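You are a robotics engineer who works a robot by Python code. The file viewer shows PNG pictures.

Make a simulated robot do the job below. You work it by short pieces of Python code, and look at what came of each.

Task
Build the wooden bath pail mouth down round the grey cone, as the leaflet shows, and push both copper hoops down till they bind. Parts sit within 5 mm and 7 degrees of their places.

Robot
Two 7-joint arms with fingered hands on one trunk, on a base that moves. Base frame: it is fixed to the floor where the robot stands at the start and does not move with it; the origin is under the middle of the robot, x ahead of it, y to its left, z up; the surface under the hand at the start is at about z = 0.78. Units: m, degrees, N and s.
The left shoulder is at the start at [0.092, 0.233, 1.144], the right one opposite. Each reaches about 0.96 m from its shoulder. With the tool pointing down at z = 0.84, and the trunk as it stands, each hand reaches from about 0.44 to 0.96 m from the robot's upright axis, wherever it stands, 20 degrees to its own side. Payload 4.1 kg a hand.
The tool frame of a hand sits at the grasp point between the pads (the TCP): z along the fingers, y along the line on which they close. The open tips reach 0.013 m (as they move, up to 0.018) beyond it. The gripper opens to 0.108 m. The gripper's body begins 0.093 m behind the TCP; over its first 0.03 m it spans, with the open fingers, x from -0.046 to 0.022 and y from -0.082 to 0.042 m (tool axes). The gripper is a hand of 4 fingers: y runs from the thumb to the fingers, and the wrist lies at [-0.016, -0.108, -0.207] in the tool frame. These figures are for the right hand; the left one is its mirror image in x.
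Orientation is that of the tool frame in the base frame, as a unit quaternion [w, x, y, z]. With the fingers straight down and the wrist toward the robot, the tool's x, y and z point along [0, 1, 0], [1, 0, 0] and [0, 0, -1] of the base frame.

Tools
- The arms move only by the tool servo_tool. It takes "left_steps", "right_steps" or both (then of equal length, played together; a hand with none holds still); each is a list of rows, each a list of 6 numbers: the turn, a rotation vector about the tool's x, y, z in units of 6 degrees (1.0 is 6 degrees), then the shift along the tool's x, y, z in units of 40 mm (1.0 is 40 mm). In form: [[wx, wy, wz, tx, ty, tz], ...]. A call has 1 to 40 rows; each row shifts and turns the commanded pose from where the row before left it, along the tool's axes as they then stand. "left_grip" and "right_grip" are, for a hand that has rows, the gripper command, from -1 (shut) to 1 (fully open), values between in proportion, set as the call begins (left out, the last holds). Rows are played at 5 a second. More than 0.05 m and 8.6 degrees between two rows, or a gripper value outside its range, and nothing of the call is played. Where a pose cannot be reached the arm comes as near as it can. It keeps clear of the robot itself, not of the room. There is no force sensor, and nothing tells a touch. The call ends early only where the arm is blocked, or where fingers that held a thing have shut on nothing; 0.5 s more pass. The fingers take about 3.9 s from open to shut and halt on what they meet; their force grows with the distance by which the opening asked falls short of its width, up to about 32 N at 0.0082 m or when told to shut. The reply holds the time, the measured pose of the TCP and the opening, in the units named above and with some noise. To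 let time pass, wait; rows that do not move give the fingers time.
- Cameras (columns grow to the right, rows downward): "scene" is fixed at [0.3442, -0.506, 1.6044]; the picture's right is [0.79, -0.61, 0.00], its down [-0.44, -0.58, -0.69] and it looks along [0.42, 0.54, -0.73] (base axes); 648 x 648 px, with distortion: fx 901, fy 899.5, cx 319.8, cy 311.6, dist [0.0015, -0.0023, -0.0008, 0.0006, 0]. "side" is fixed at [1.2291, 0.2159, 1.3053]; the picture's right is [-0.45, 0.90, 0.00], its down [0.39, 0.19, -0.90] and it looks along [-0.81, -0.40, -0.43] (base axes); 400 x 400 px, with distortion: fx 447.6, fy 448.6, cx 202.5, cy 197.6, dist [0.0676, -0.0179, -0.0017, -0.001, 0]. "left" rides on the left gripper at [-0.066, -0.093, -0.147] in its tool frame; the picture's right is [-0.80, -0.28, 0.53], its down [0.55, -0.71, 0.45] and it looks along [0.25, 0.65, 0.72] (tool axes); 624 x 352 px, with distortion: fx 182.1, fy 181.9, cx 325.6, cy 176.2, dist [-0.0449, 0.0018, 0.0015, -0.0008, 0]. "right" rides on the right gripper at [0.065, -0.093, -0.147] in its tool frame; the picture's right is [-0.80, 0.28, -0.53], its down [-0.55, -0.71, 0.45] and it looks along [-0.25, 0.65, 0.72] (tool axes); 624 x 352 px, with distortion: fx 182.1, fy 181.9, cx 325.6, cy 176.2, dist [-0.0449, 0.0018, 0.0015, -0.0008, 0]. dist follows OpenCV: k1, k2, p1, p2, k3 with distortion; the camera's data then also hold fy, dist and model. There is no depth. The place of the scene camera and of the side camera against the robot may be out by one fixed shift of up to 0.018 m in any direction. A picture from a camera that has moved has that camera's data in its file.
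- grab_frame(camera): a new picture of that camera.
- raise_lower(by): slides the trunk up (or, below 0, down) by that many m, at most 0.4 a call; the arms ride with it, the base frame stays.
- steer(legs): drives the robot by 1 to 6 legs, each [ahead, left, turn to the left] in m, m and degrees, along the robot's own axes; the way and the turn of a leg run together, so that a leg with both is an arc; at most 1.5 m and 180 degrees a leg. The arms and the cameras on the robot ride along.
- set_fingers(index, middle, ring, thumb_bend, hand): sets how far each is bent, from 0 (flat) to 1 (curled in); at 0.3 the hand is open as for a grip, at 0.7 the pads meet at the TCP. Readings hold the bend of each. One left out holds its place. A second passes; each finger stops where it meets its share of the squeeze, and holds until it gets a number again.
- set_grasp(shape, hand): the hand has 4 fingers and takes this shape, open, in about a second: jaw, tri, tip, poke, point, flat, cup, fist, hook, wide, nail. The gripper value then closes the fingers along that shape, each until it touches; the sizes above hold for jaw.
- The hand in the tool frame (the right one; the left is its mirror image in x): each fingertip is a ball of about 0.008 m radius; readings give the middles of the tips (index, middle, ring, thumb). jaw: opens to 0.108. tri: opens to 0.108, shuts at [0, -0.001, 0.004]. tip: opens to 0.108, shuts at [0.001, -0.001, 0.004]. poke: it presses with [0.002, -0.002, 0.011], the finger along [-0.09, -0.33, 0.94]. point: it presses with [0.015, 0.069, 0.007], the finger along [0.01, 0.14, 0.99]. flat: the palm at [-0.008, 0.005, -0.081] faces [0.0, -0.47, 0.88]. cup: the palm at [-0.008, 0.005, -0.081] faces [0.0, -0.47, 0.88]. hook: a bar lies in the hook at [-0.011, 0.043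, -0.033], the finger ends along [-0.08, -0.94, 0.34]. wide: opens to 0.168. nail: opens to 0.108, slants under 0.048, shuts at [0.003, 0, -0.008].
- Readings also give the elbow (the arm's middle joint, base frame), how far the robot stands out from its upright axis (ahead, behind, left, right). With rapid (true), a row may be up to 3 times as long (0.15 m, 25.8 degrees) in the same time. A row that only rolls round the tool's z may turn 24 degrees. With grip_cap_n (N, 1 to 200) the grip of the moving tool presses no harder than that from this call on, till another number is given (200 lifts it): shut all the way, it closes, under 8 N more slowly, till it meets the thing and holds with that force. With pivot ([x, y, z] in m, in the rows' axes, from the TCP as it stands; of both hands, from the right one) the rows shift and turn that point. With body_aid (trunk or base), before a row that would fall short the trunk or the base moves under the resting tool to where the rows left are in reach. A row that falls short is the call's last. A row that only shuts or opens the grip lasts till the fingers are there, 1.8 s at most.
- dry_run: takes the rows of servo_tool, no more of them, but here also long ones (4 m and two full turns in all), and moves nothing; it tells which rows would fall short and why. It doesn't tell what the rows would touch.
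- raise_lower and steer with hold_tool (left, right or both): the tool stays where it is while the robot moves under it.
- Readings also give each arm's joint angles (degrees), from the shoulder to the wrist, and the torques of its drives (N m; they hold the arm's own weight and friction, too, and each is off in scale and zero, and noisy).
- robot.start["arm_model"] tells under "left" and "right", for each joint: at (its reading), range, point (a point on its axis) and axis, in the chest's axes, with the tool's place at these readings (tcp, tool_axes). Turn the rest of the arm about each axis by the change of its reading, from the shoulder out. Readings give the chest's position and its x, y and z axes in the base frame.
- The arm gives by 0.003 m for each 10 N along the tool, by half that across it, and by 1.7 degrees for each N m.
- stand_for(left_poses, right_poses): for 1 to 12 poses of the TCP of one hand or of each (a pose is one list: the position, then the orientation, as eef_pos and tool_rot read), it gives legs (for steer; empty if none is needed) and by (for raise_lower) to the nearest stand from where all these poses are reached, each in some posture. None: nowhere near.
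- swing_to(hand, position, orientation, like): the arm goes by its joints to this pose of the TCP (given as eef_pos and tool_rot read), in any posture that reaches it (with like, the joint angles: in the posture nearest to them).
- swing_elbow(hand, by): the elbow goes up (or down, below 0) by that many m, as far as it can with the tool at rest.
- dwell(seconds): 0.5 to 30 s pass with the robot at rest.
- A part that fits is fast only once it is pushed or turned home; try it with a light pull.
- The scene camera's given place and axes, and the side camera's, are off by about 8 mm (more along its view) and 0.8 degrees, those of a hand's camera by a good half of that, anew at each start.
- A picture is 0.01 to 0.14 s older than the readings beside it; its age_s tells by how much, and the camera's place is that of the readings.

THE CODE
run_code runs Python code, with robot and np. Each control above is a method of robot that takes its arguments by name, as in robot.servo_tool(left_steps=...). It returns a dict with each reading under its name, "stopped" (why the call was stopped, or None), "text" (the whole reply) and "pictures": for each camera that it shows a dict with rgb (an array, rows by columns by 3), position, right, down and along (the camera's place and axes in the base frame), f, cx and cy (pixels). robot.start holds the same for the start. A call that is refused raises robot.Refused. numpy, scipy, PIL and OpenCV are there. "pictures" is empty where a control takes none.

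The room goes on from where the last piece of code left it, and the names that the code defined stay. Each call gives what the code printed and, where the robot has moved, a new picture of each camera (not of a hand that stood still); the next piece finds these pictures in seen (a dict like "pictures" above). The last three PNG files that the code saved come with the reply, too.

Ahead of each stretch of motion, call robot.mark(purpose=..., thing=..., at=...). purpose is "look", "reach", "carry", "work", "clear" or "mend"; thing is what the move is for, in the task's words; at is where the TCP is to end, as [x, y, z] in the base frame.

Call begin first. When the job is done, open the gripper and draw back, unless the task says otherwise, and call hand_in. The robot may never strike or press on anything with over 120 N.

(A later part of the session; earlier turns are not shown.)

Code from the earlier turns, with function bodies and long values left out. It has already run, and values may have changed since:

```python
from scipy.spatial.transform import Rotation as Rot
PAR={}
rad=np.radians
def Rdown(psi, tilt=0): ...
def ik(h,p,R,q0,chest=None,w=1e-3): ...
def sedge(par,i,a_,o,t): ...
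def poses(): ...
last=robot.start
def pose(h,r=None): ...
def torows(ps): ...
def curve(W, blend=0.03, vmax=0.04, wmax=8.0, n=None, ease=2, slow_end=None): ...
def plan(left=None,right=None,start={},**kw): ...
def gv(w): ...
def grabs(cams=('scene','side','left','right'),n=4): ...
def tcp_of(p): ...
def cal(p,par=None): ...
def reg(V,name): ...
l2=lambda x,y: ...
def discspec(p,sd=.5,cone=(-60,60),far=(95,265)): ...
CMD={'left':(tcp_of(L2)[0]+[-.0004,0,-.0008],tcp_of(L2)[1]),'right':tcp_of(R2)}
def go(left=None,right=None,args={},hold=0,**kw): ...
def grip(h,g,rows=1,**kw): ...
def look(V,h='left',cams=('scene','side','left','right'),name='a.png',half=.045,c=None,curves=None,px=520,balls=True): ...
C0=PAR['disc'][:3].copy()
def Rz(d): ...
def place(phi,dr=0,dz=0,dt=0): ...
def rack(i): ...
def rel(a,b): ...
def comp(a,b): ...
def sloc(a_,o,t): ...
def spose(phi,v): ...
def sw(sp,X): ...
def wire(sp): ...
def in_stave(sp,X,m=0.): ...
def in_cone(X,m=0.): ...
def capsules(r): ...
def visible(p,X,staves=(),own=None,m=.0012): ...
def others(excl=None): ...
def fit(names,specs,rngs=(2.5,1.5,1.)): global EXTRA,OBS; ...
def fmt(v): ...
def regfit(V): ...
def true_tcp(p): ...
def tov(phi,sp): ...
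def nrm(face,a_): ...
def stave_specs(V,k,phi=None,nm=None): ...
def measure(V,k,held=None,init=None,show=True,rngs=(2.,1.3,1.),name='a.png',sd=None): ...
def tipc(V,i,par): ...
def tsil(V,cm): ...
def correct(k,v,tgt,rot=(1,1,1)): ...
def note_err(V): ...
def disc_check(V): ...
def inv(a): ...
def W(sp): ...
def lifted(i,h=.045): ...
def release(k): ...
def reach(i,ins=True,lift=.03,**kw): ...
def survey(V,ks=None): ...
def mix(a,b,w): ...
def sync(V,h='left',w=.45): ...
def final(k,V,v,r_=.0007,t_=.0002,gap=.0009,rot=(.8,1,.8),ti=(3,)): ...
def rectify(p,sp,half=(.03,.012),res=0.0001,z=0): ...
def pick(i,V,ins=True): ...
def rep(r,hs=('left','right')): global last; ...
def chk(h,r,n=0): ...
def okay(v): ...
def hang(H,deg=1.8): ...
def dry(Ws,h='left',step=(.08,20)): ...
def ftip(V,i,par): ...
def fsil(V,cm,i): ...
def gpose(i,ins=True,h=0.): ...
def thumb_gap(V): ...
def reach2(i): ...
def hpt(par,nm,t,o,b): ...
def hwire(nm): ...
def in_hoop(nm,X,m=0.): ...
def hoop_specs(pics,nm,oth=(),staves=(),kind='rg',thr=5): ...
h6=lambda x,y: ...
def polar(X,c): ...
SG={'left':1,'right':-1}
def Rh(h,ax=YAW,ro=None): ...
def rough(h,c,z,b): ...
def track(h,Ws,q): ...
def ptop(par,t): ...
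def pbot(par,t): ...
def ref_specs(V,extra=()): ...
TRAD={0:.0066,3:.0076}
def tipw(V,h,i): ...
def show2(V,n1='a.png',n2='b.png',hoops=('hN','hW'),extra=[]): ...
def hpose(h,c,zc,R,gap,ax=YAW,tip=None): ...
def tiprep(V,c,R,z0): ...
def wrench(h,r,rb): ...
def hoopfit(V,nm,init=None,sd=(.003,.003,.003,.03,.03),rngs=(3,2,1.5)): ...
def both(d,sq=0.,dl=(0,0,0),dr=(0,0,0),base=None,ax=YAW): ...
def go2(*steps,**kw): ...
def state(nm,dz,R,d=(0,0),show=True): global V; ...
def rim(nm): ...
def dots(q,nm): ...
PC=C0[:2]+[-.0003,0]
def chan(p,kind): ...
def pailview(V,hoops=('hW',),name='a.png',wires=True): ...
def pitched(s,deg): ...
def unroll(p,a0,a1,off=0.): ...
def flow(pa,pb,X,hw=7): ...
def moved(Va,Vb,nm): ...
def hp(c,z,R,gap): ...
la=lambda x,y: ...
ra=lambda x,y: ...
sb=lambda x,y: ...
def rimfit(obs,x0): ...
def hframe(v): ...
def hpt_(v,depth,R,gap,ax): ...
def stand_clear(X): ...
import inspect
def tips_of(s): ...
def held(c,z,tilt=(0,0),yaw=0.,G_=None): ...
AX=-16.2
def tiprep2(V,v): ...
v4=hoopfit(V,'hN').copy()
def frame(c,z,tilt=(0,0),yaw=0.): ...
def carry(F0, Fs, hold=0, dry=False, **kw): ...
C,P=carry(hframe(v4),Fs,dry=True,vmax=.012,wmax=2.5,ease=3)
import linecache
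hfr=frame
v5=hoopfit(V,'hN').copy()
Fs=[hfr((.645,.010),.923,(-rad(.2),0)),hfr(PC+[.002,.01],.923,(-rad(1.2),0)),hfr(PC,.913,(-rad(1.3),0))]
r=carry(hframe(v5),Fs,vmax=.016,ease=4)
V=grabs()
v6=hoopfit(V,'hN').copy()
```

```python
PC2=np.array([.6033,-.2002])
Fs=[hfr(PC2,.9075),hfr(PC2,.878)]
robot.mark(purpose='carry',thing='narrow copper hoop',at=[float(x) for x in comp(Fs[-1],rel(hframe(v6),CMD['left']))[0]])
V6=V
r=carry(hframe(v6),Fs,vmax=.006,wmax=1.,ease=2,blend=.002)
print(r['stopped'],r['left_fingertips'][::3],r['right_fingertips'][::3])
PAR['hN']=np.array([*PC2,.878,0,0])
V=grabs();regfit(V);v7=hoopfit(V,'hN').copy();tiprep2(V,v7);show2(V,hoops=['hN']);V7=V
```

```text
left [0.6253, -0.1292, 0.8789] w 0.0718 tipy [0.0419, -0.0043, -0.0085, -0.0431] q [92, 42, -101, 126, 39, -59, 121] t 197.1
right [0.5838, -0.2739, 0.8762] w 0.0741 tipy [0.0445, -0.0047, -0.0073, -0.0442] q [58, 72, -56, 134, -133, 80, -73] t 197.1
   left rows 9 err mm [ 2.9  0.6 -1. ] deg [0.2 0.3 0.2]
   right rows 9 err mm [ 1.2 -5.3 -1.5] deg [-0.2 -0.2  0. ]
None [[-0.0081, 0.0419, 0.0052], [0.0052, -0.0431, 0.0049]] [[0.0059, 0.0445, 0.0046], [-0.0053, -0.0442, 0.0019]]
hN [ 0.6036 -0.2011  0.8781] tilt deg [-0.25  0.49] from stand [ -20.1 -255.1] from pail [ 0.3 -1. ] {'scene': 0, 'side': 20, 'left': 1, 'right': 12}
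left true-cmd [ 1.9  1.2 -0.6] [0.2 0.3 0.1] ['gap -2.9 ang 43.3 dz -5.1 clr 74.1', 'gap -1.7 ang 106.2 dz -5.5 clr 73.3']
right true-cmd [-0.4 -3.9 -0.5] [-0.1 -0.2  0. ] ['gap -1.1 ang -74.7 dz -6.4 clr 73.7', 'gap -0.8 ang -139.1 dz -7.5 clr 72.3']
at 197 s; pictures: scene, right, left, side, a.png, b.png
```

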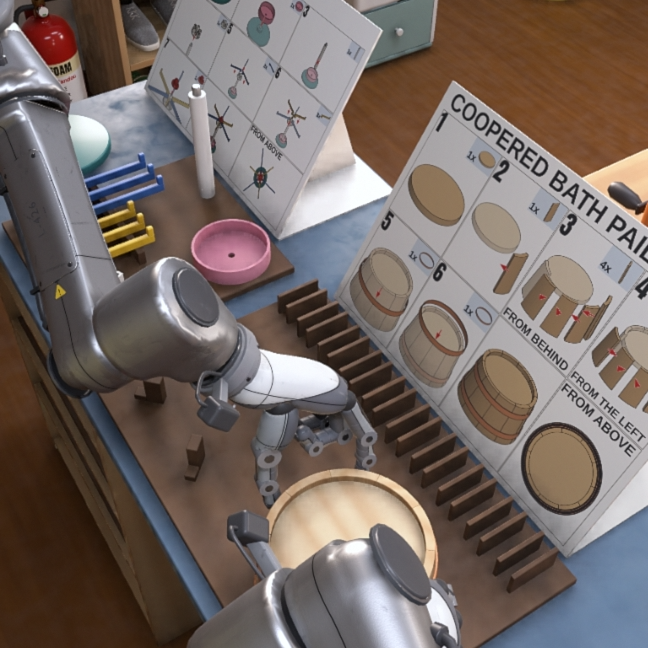

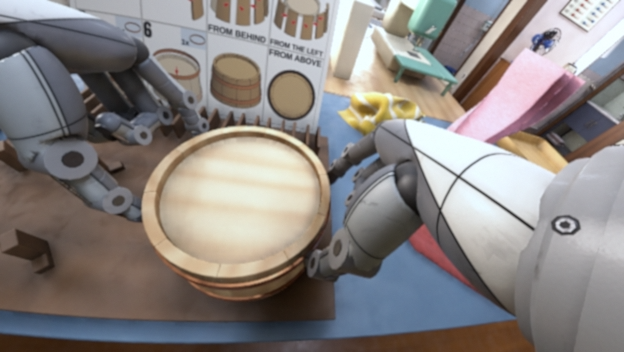

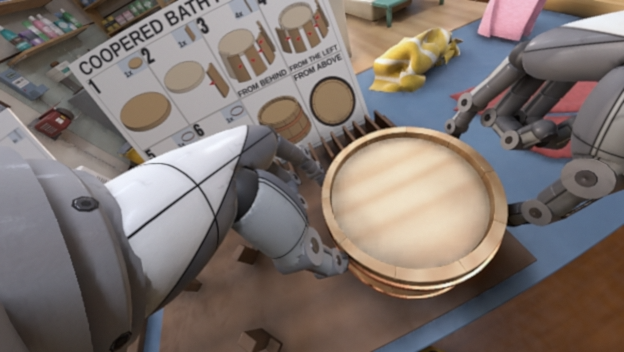

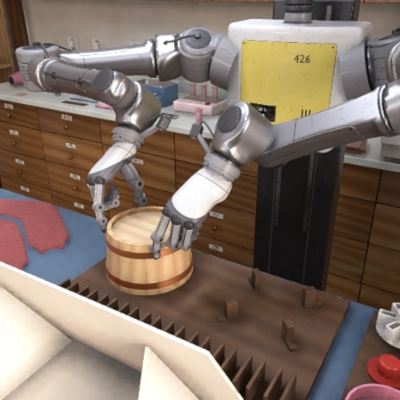

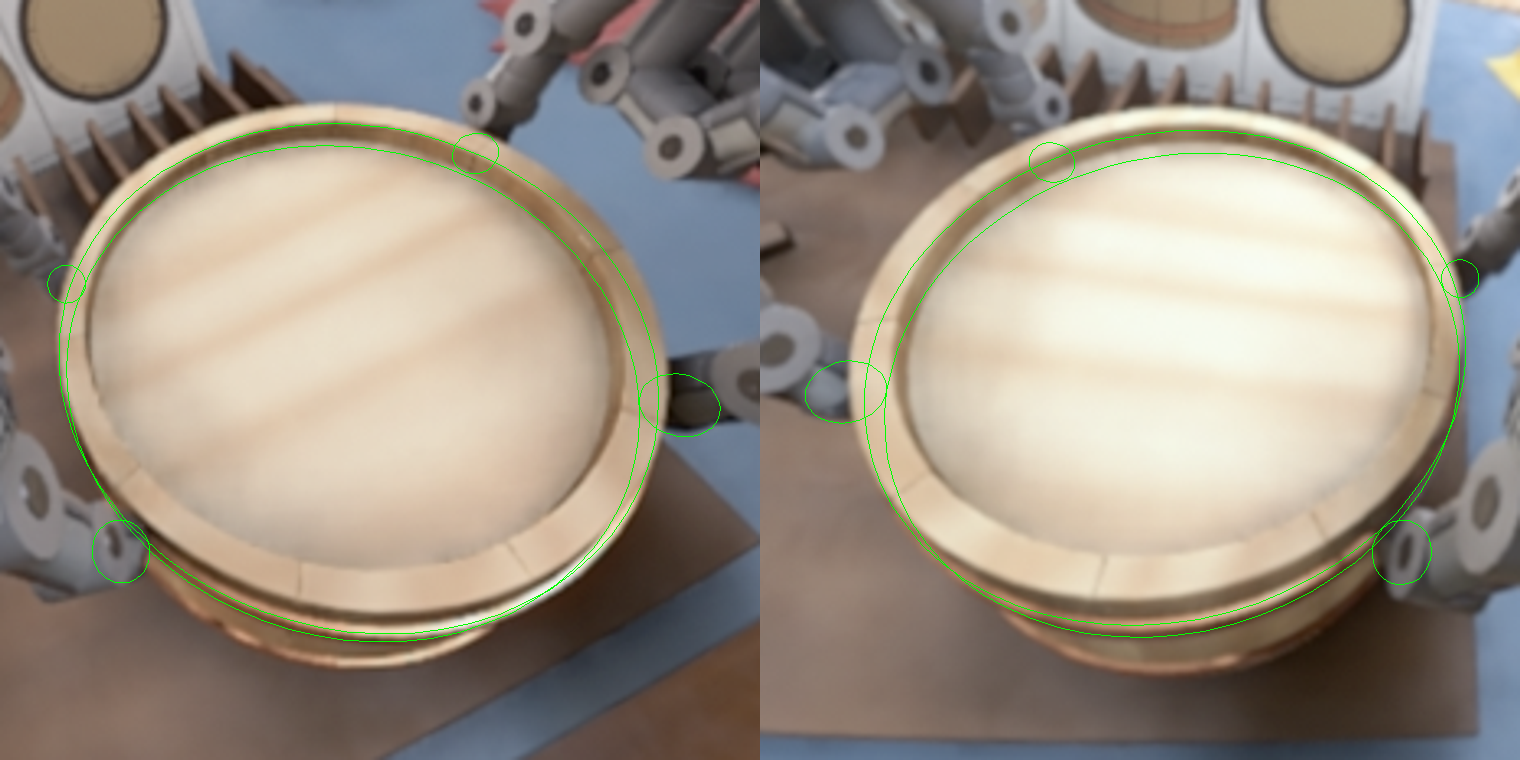

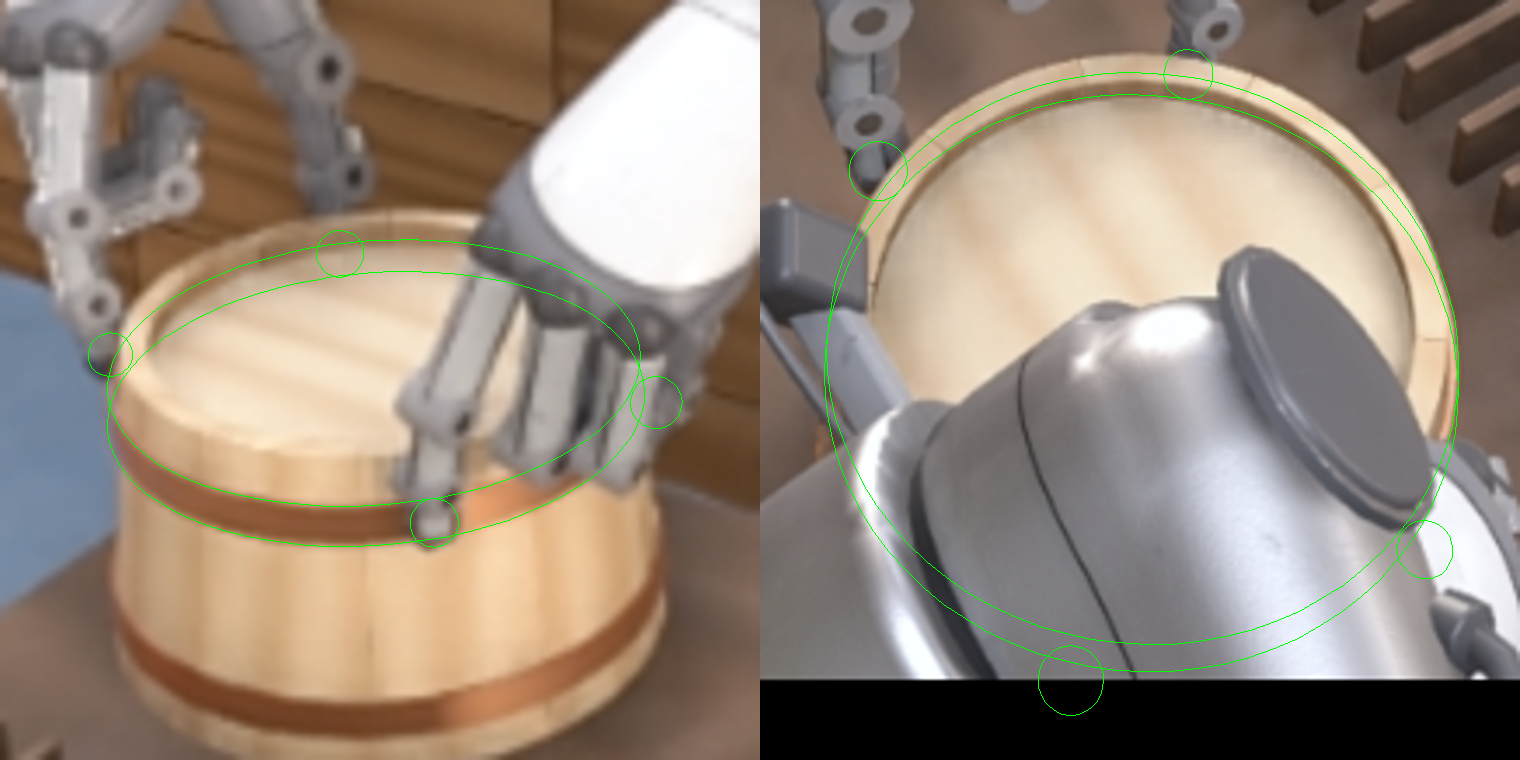

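```python
rb=last
s=both([0,.0006,-.0125],sq=.003,ax=AX);sa=both([0,.0006,-.004],sq=.003,ax=AX)
robot.mark(purpose='work',thing='narrow copper hoop',at=[float(x) for x in s['left'][0]])
r=go2(sa,s,vmax=.003,blend=.002,hold=1)
print(r['stopped'],r['left_fingertips'][::3],r['right_fingertips'][::3],[wrench(h,last,rb) for h in SG])
PAR['hN']=np.array([*PC2,.870,0,0])
V=grabs();regfit(V);v8=hoopfit(V,'hN').copy();tiprep2(V,v8);show2(V,hoops=['hN']);V8=V
moved(V7,V8,'hW')
im=unroll(V['side'],-45,110);im.save('c.png')
```

```text
left [0.6243, -0.1281, 0.8713] w 0.0731 tipy [0.0439, -0.0043, -0.0085, -0.0431] q [90, 42, -101, 126, 37, -59, 122] t 199.2
right [0.5826, -0.2733, 0.8667] w 0.0745 tipy [0.0445, -0.0047, -0.0073, -0.0442] q [57, 71, -57, 134, -134, 80, -73] t 199.2
   left rows 8 err mm [2.8 4.  3.9] deg [ 0.2 -0.1  0.8]
   right rows 8 err mm [-0.9 -8.2  1.5] deg [-0.1 -0.  -0.1]
None [[-0.0102, 0.0439, 0.0055], [0.0052, -0.0431, 0.0049]] [[0.0077, 0.0445, 0.0041], [-0.0053, -0.0442, 0.0019]] [array([-3.7, -7. , -4.8]), array([ 1.6, 10.1, -7.6])]
hN [ 0.6037 -0.2004  0.8703] tilt deg [-0.3   0.06] from stand [ -20.  -254.3] from pail [ 0.4 -0.2] {'scene': 0, 'side': 19, 'left': 2, 'right': 6}
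left true-cmd [2.2 4.3 3.2] [ 0.2 -0.   0.7] ['gap -3.4 ang 41.8 dz -6.0 clr 65.9', 'gap -1.8 ang 106.8 dz -6.4 clr 64.4']
right true-cmd [-1.3 -6.5  2.2] [-0.2  0.  -0.1] ['gap -2.4 ang -74.2 dz -7.7 clr 64.9', 'gap -0.7 ang -139.3 dz -8.9 clr 62.6']
 rim scene [np.float64(-0.1), np.float64(-0.2), np.float64(0.0), np.float64(-1.3)] rim side [np.float64(-0.3), np.float64(-0.1)] foot [np.float64(0.0), np.float64(0.0), np.float64(-0.1)] hoop [np.float64(-0.3), np.float64(-0.2), np.float64(-0.2)] disc [np.float64(-5.0), np.float64(-3.4), np.float64(-5.0)]
at 199 s; pictures: scene, right, left, side, a.png, b.png, c.png
```

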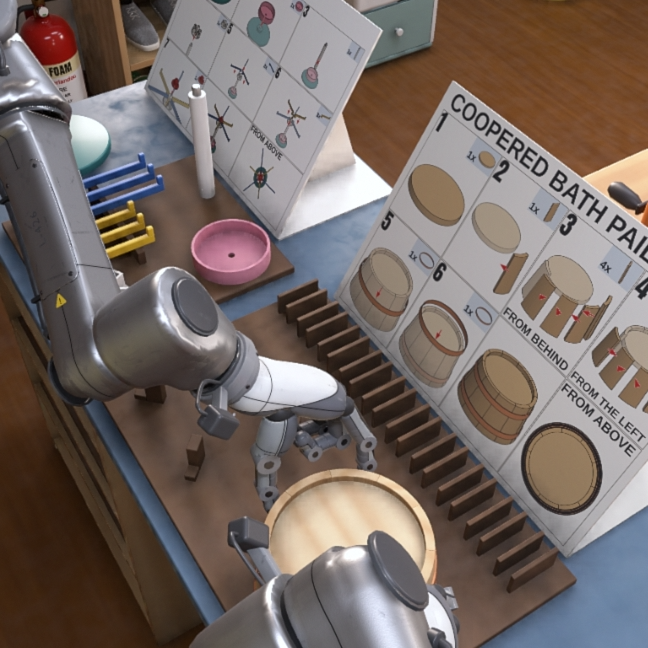

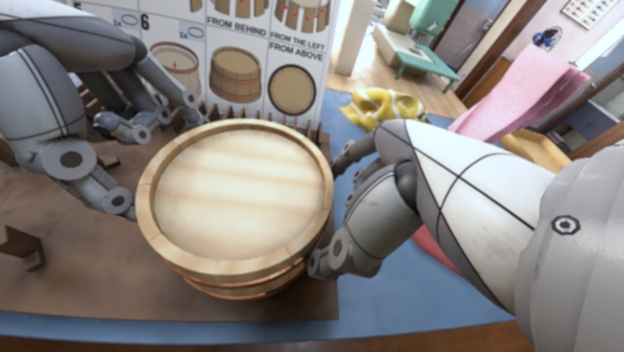

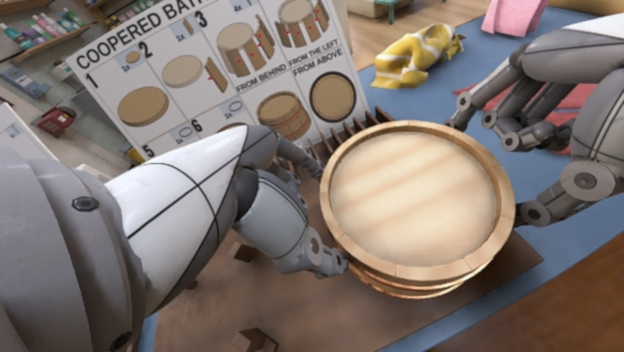

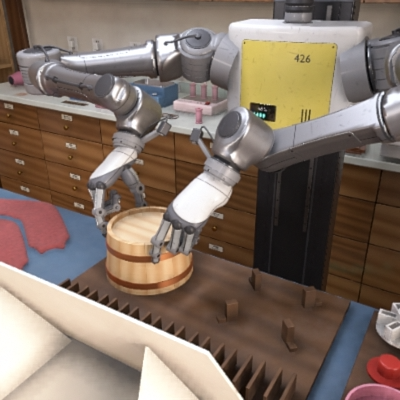

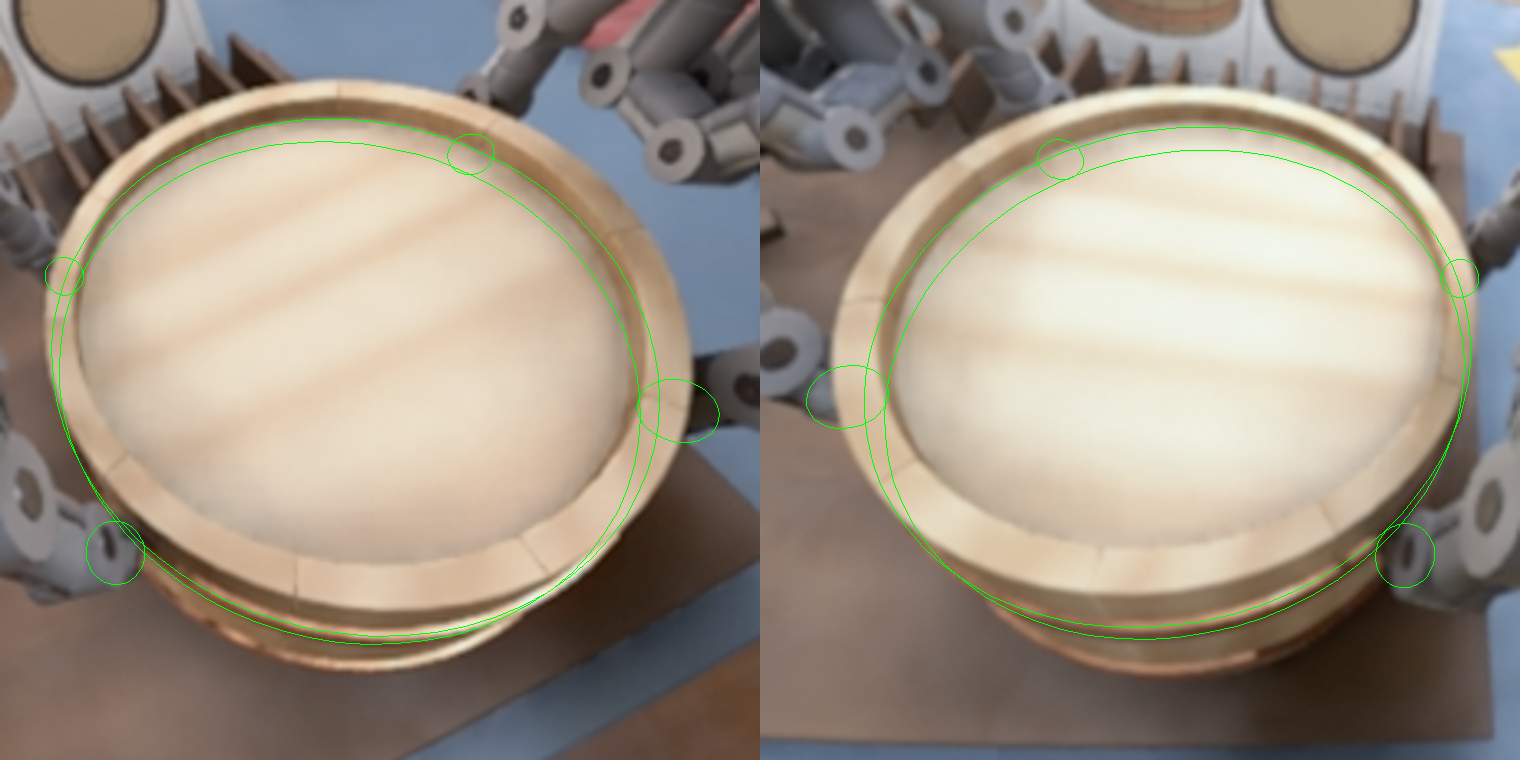

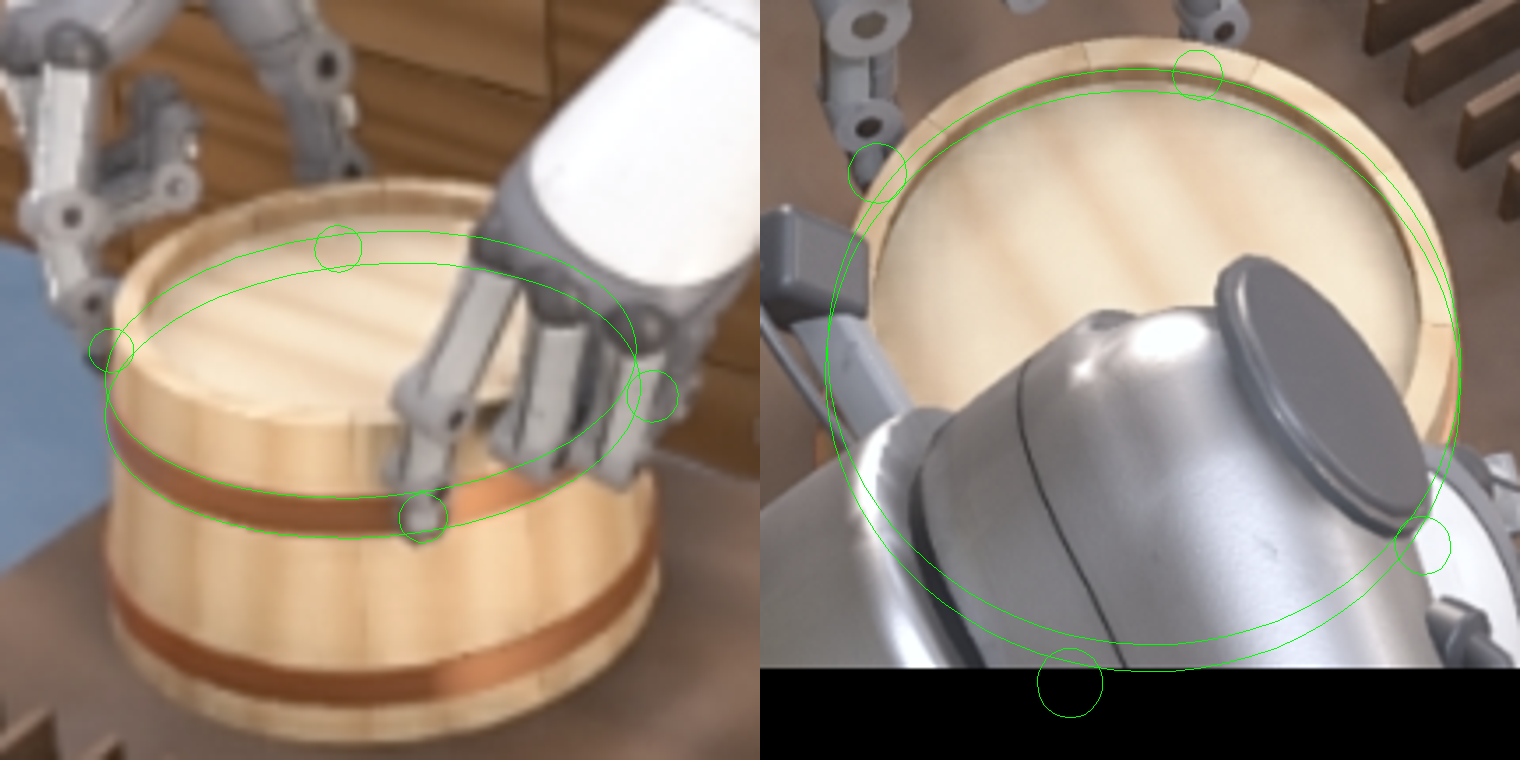

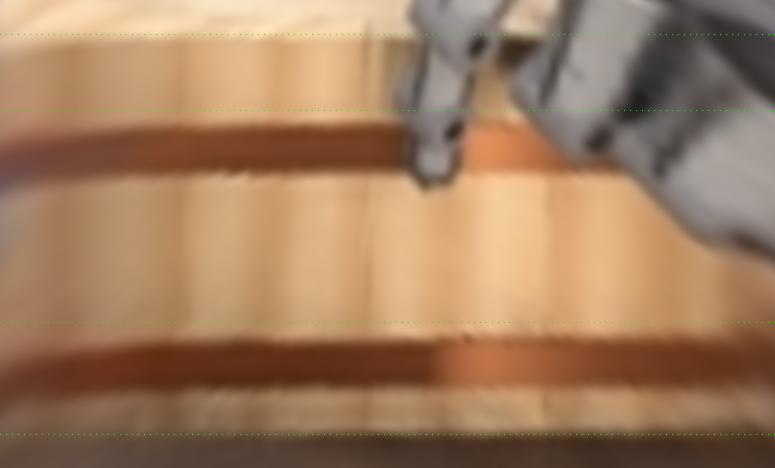

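```python
s=both([0,0,-.003],sq=.0015,ax=AX)
robot.mark(purpose='work',thing='narrow copper hoop',at=[float(x) for x in s['left'][0]])
r=go2(s,vmax=.002,ease=1,hold=1)
print(r['stopped'],r['left_fingertips'][::3],r['right_fingertips'][::3],[wrench(h,last,rb) for h in SG])
V=grabs(n=6);regfit(V);v9=hoopfit(V,'hN').copy();tiprep2(V,v9);show2(V,hoops=['hN']);V9=V
moved(V8,V9,'hW');moved(V8,V9,'hN');moved(V7,V9,'hW')
im=unroll(V['side'],-45,110,off=.002);im.save('c.png')
```

```text
left [0.6241, -0.1288, 0.8676] w 0.0739 tipy [0.0445, -0.0043, -0.0085, -0.0434] q [90, 42, -101, 125, 38, -59, 122] t 200.5
right [0.5827, -0.2717, 0.8654] w 0.0749 tipy [0.0451, -0.0047, -0.0073, -0.0442] q [57, 71, -57, 134, -134, 80, -73] t 200.5
   left rows 4 err mm [3.  4.7 3.2] deg [0.3 0.3 0.4]
   right rows 4 err mm [-1.2 -8.   3.2] deg [-0.3 -0.  -0. ]
None [[-0.0108, 0.0445, 0.0038], [0.0046, -0.0434, 0.0033]] [[0.0082, 0.0451, 0.004], [-0.0053, -0.0442, 0.0019]] [array([ -1.7, -12.6,  -6.3]), array([  4.4,  12.8, -10. ])]
hN [ 0.6039 -0.2007  0.8707] tilt deg [-1.05  0.48] from stand [ -19.7 -254.7] from pail [ 0.6 -0.6] {'scene': 0, 'side': 17, 'left': 0, 'right': 7}
left true-cmd [2.8 5.1 3.7] [0.3 0.3 0.4] ['gap -3.3 ang 41.3 dz -6.3 clr 64.8', 'gap -1.7 ang 106.9 dz -6.5 clr 63.8']
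right true-cmd [-1.6 -7.2  4.4] [-0.3  0.1  0. ] ['gap -3.7 ang -73.4 dz -9.5 clr 64.3', 'gap -1.5 ang -140.0 dz -11.2 clr 61.9']
 rim scene [np.float64(0.2), np.float64(0.2), np.float64(0.0), np.float64(-1.1)] rim side [np.float64(-0.1), np.float64(0.0)] foot [np.float64(-0.1), np.float64(0.0), np.float64(0.0)] hoop [np.float64(-0.3), np.float64(-0.2), np.float64(-0.1)] disc [np.float64(1.3), np.float64(1.1), np.float64(1.6)]
 rim scene [np.float64(0.2), np.float64(0.2), np.float64(0.0), np.float64(-1.1)] rim side [np.float64(-0.1), np.float64(0.0)] foot [np.float64(-0.1), np.float64(0.0), np.float64(0.0)] hoop [np.float64(-0.5), np.float64(-0.5), np.float64(-0.6)] disc [np.float64(1.3), np.float64(1.1), np.float64(1.6)]
 rim scene [np.float64(0.1), np.float64(0.0), np.float64(0.0), np.float64(-2.9)] rim side [np.float64(-0.3), np.float64(-0.1)] foot [np.float64(-0.1), np.float64(0.0), np.float64(-0.1)] hoop [np.float64(-0.7), np.float64(-0.4), np.float64(-0.3)] disc [np.float64(-5.0), np.float64(-3.4), np.float64(-5.0)]
at 200 s; pictures: scene, side, a.png, b.png, c.png
```

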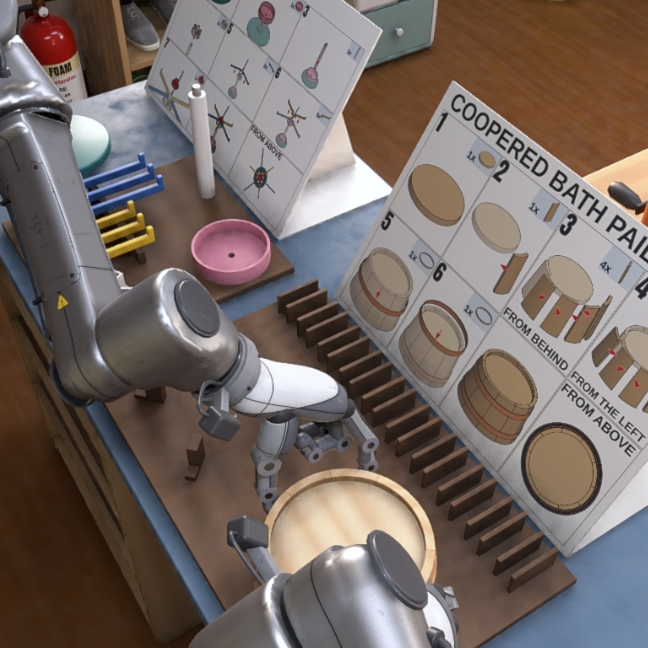

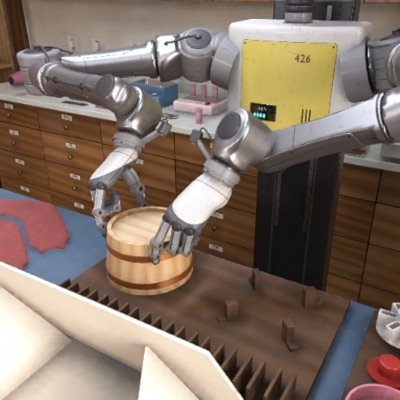

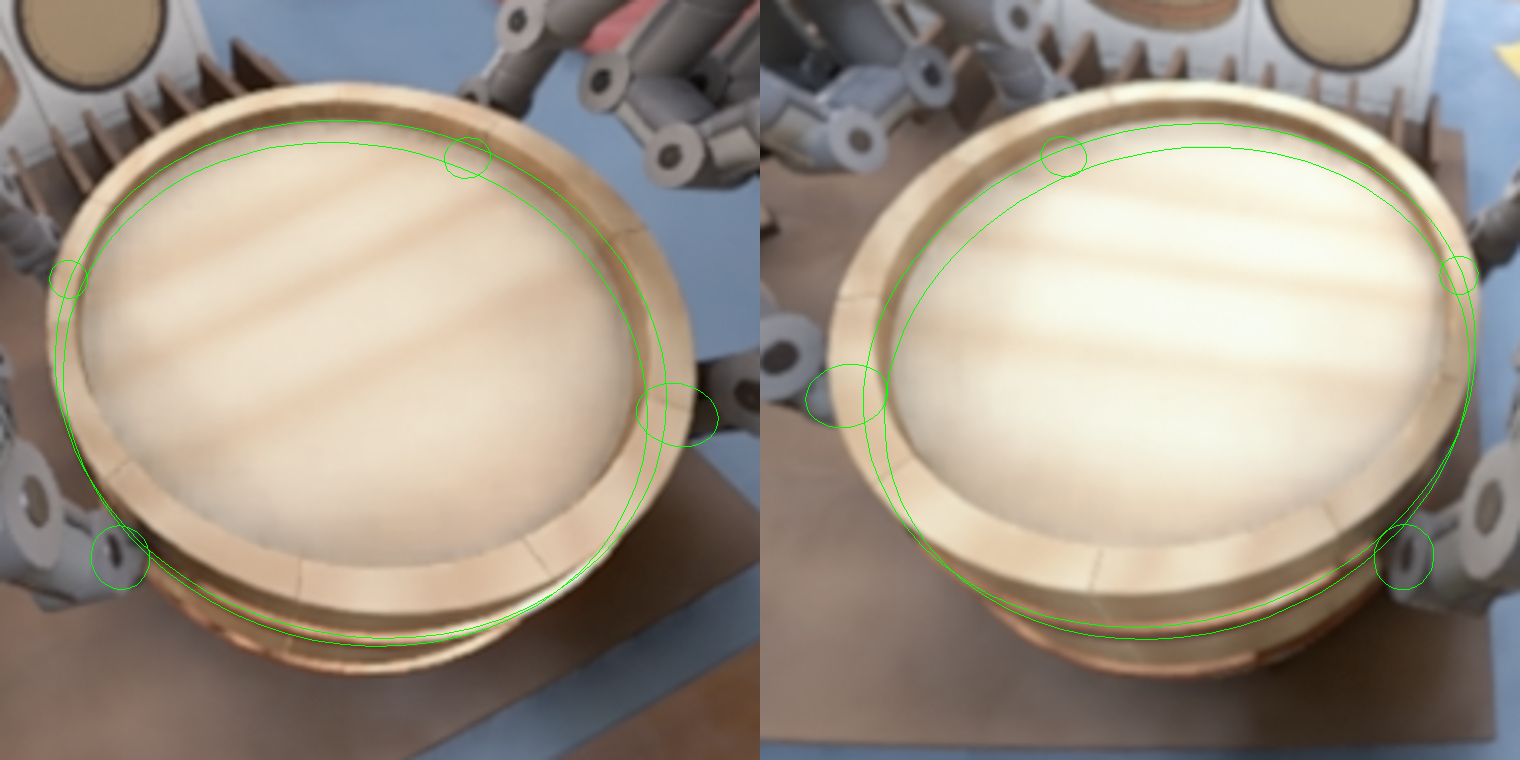

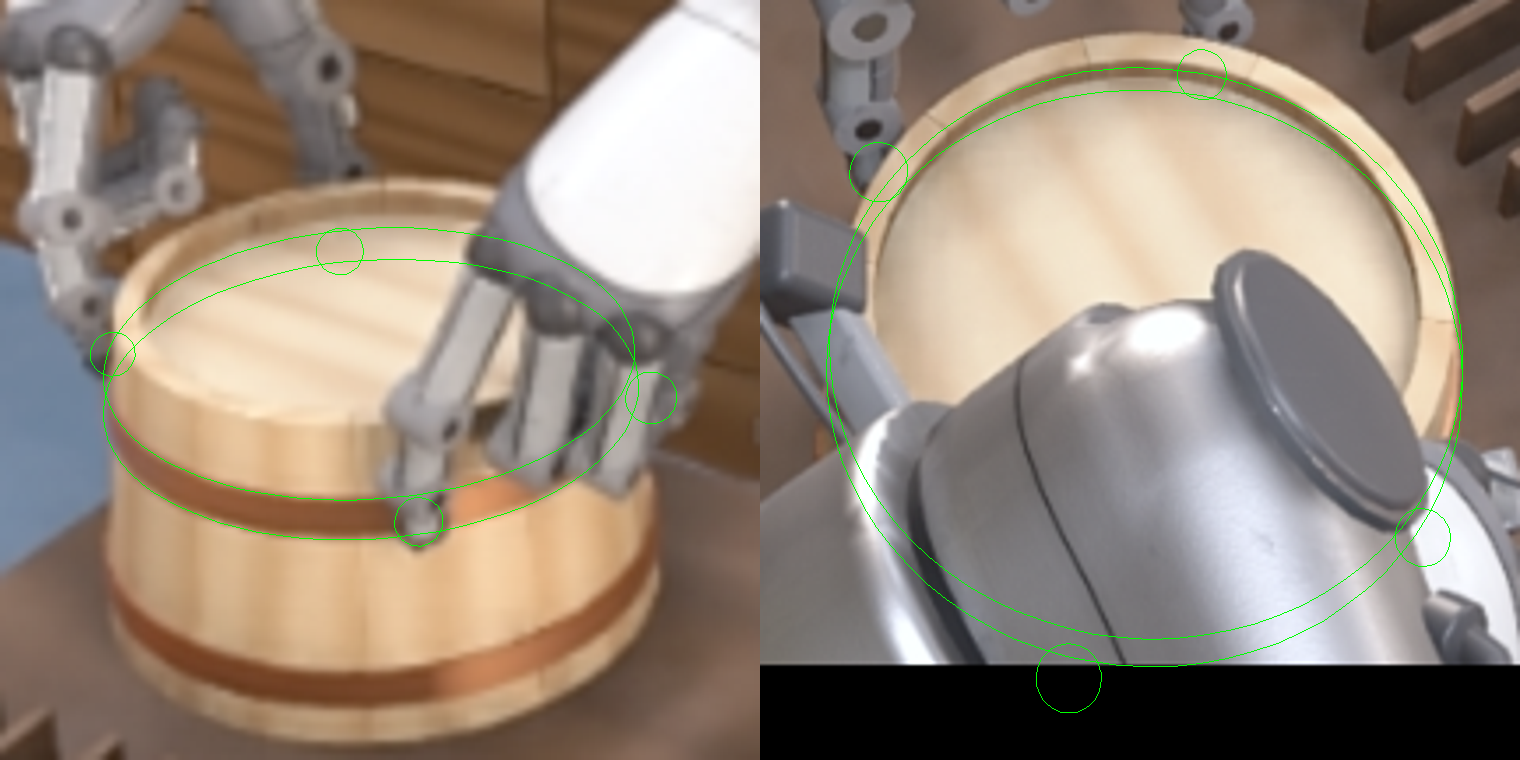

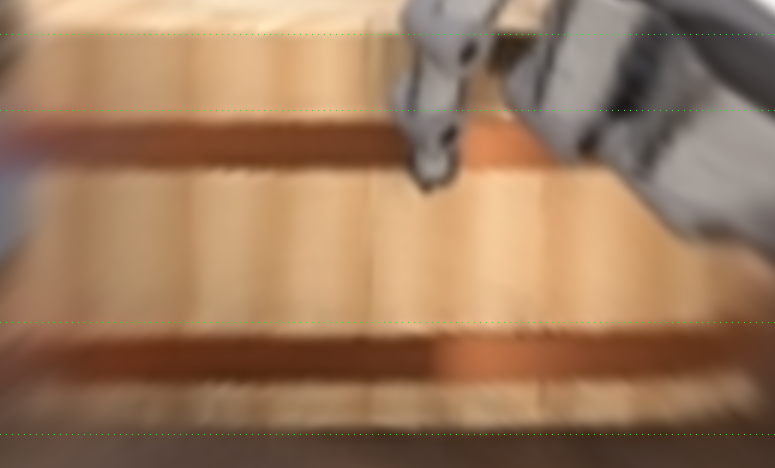

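```python
PUSH={h:CMD[h] for h in SG}
s=both([0,0,.0095],sq=-.001,ax=AX)
robot.mark(purpose='work',thing='narrow copper hoop',at=[float(x) for x in s['left'][0]])
r=go2(s,vmax=.003,ease=1,hold=0)
print(r['stopped'],r['left_fingertips'][::3],r['right_fingertips'][::3],[wrench(h,last,rb) for h in SG])
V=grabs(n=6);V10=V
moved(V9,V10,'hW');moved(V9,V10,'hN')
pailview(V,wires=False)
im=unroll(V['side'],-45,110,off=.002);im.save('c.png')
```

```text
left [0.6258, -0.1287, 0.874] w 0.0738 tipy [0.0448, -0.0043, -0.0085, -0.0436] q [91, 42, -101, 126, 38, -60, 122] t 202.0
right [0.5825, -0.2709, 0.8705] w 0.0749 tipy [0.0451, -0.0047, -0.0073, -0.0448] q [58, 71, -57, 134, -134, 80, -73] t 202.0
   left rows 5 err mm [4.4 3.8 0.1] deg [0.6 0.2 0.5]
   right rows 5 err mm [-1.1 -6.3 -1.2] deg [-0.5 -0.  -0.2]
None [[-0.0112, 0.0448, 0.0039], [0.0053, -0.0436, 0.0036]] [[0.0066, 0.0451, 0.0044], [-0.0054, -0.0448, 0.0018]] [array([-4. , -7.9,  3.9]), array([4.2, 8.3, 1.3])]
 rim scene [np.float64(3.8), np.float64(3.9), np.float64(4.1), np.float64(5.1)] rim side [np.float64(3.1), np.float64(3.0)] foot [np.float64(4.0), np.float64(3.7), np.float64(3.7)] hoop [np.float64(5.1), np.float64(4.6), np.float64(4.6)] disc [np.float64(5.1), np.float64(5.1), np.float64(5.1)]
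 rim scene [np.float64(3.8), np.float64(3.9), np.float64(4.1), np.float64(5.1)] rim side [np.float64(3.1), np.float64(3.0)] foot [np.float64(4.0), np.float64(3.7), np.float64(3.7)] hoop [np.float64(4.6), np.float64(4.7), np.float64(4.3)] disc [np.float64(5.1), np.float64(5.1), np.float64(5.1)]
at 202 s; pictures: scene, right, left, side, a.png, b.png, c.png
```

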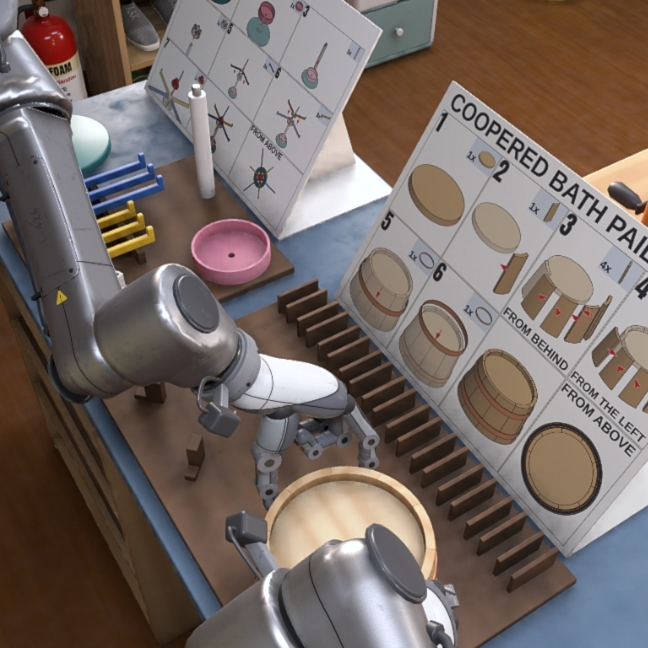

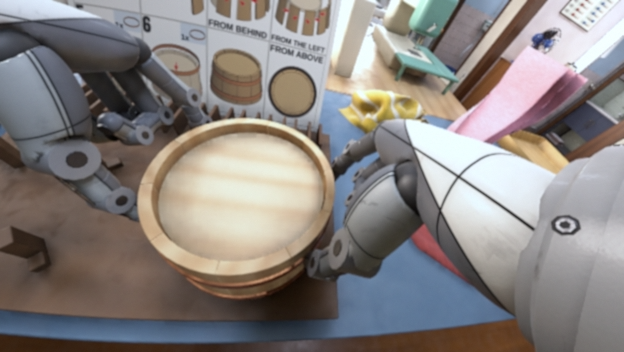

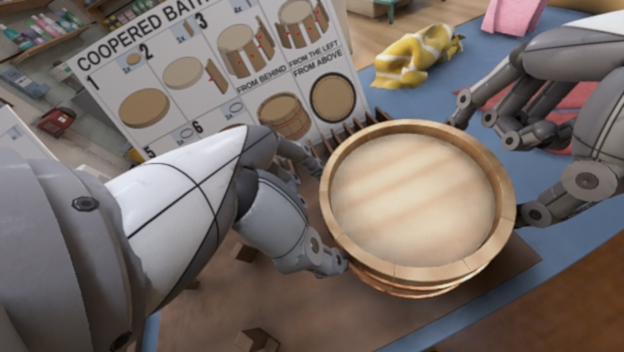

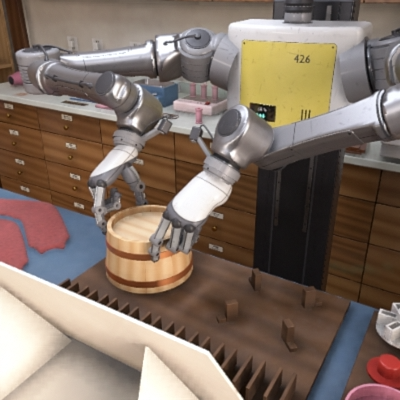

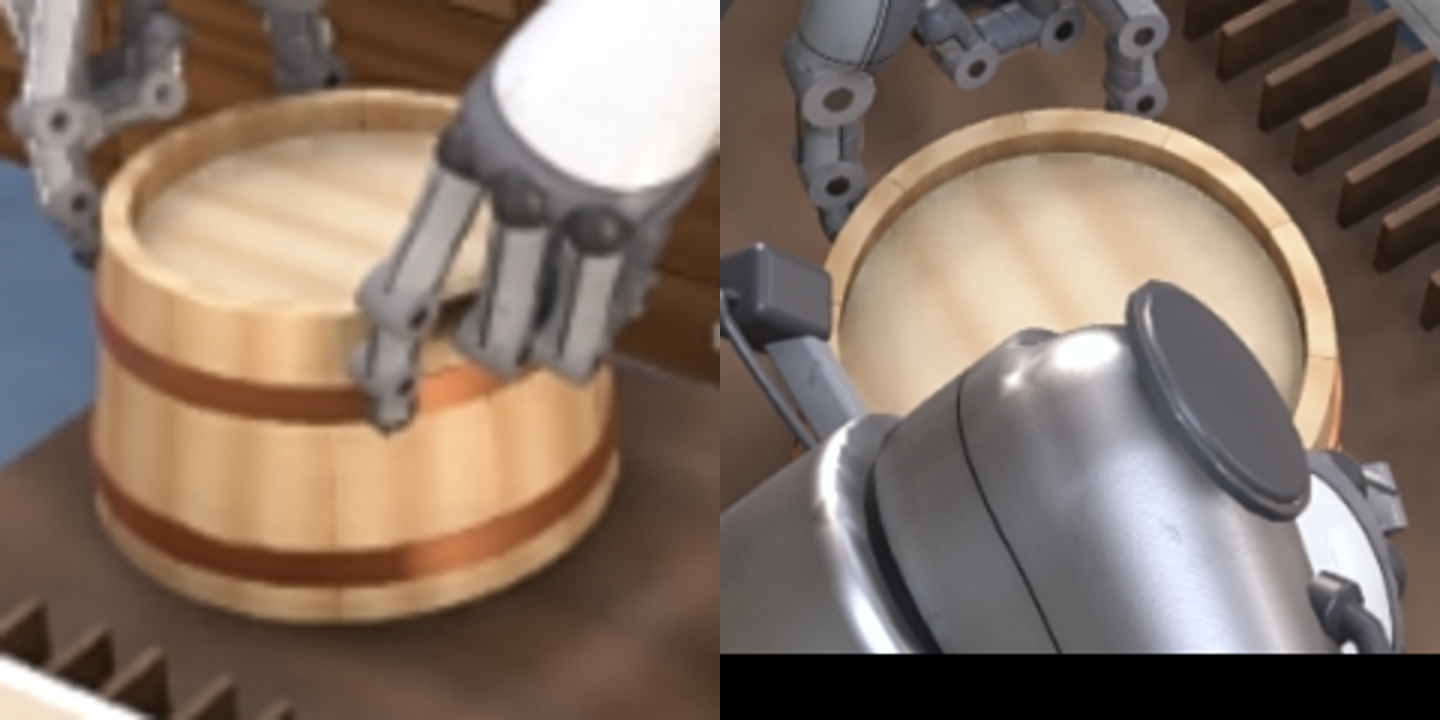

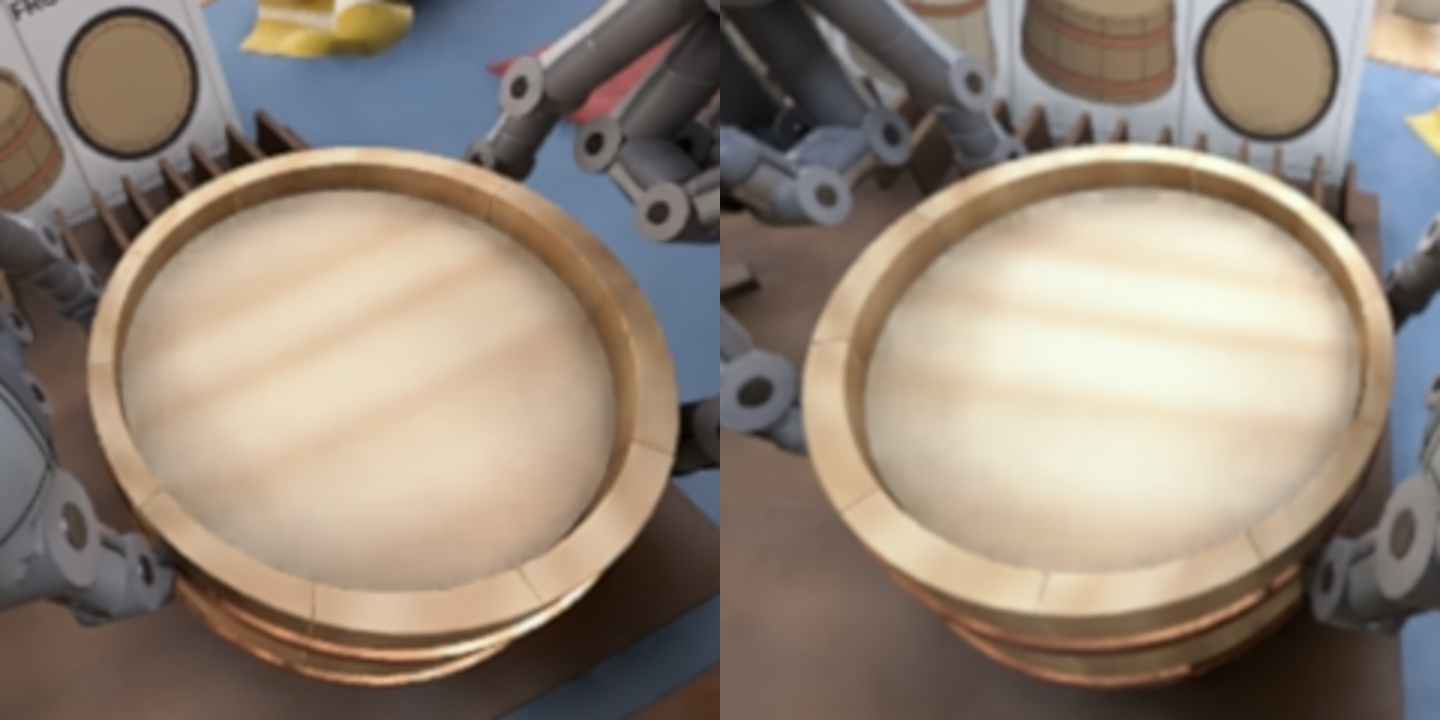

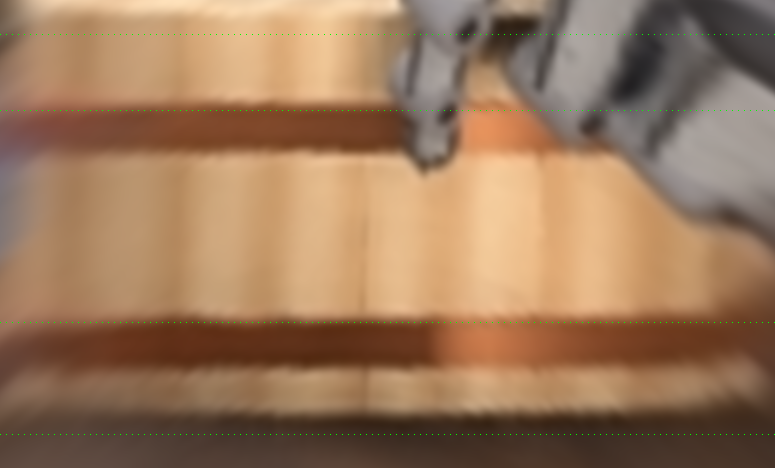

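```python
s=both([0,0,-.009],sq=.001,ax=AX)
robot.mark(purpose='work',thing='narrow copper hoop',at=[float(x) for x in s['left'][0]])
r=go2(s,vmax=.003,ease=1,hold=1)
print(r['stopped'],r['left_fingertips'][::3],r['right_fingertips'][::3],[wrench(h,last,rb) for h in SG])
V=grabs(n=6);V11=V
moved(V9,V11,'hW');moved(V9,V11,'hN')
regfit(V);PAR['hN']=np.array([*PC2,.8697,0,0]);tiprep2(V,PAR['hN'])
pailview(V,wires=False)
im=unroll(V['side'],-45,110,off=.002);im.save('c.png')
```

```text
left [0.6243, -0.1278, 0.8674] w 0.0742 tipy [0.0452, -0.0043, -0.0085, -0.0436] q [90, 42, -101, 125, 38, -59, 121] t 203.7
right [0.5834, -0.2715, 0.8671] w 0.0748 tipy [0.0451, -0.0047, -0.0073, -0.0448] q [57, 71, -57, 134, -134, 80, -73] t 203.7
   left rows 6 err mm [3.2 5.7 2.5] deg [0.2 0.1 0.4]
   right rows 6 err mm [-0.5 -7.8  4.4] deg [-0.4 -0.1 -0.2]
None [[-0.0107, 0.0452, 0.0038], [0.0053, -0.0436, 0.0036]] [[0.0066, 0.0451, 0.0044], [-0.0046, -0.0448, 0.002]] [array([-5. , -9.6, -5.8]), array([ 4. ,  9.7, -8.6])]
 rim scene [np.float64(0.3), np.float64(0.2), np.float64(0.0), np.float64(-4.8)] rim side [np.float64(-0.1), np.float64(0.1)] foot [np.float64(-0.3), np.float64(-0.2), np.float64(0.0)] hoop [np.float64(-0.3), np.float64(0.2), np.float64(-0.1)] disc [np.float64(0.4), np.float64(0.2), np.float64(1.3)]
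 rim scene [np.float64(0.3), np.float64(0.2), np.float64(0.0), np.float64(-4.8)] rim side [np.float64(-0.1), np.float64(0.1)] foot [np.float64(-0.3), np.float64(-0.2), np.float64(0.0)] hoop [np.float64(0.1), np.float64(-0.1), np.float64(-0.3)] disc [np.float64(0.4), np.float64(0.2), np.float64(1.3)]
left true-cmd [2.8 5.6 3.1] [0.3 0.2 0.4] ['gap -2.4 ang 40.6 dz -6.8 clr 64.8', 'gap -1.5 ang 106.6 dz -7.5 clr 63.1']
right true-cmd [-2.  -7.   4.1] [-0.4 -0.  -0.2] ['gap -2.0 ang -74.1 dz -7.9 clr 63.7', 'gap -1.7 ang -140.2 dz -8.6 clr 62.0']
at 204 s; pictures: scene, right, left, side, a.png, b.png, c.png
```

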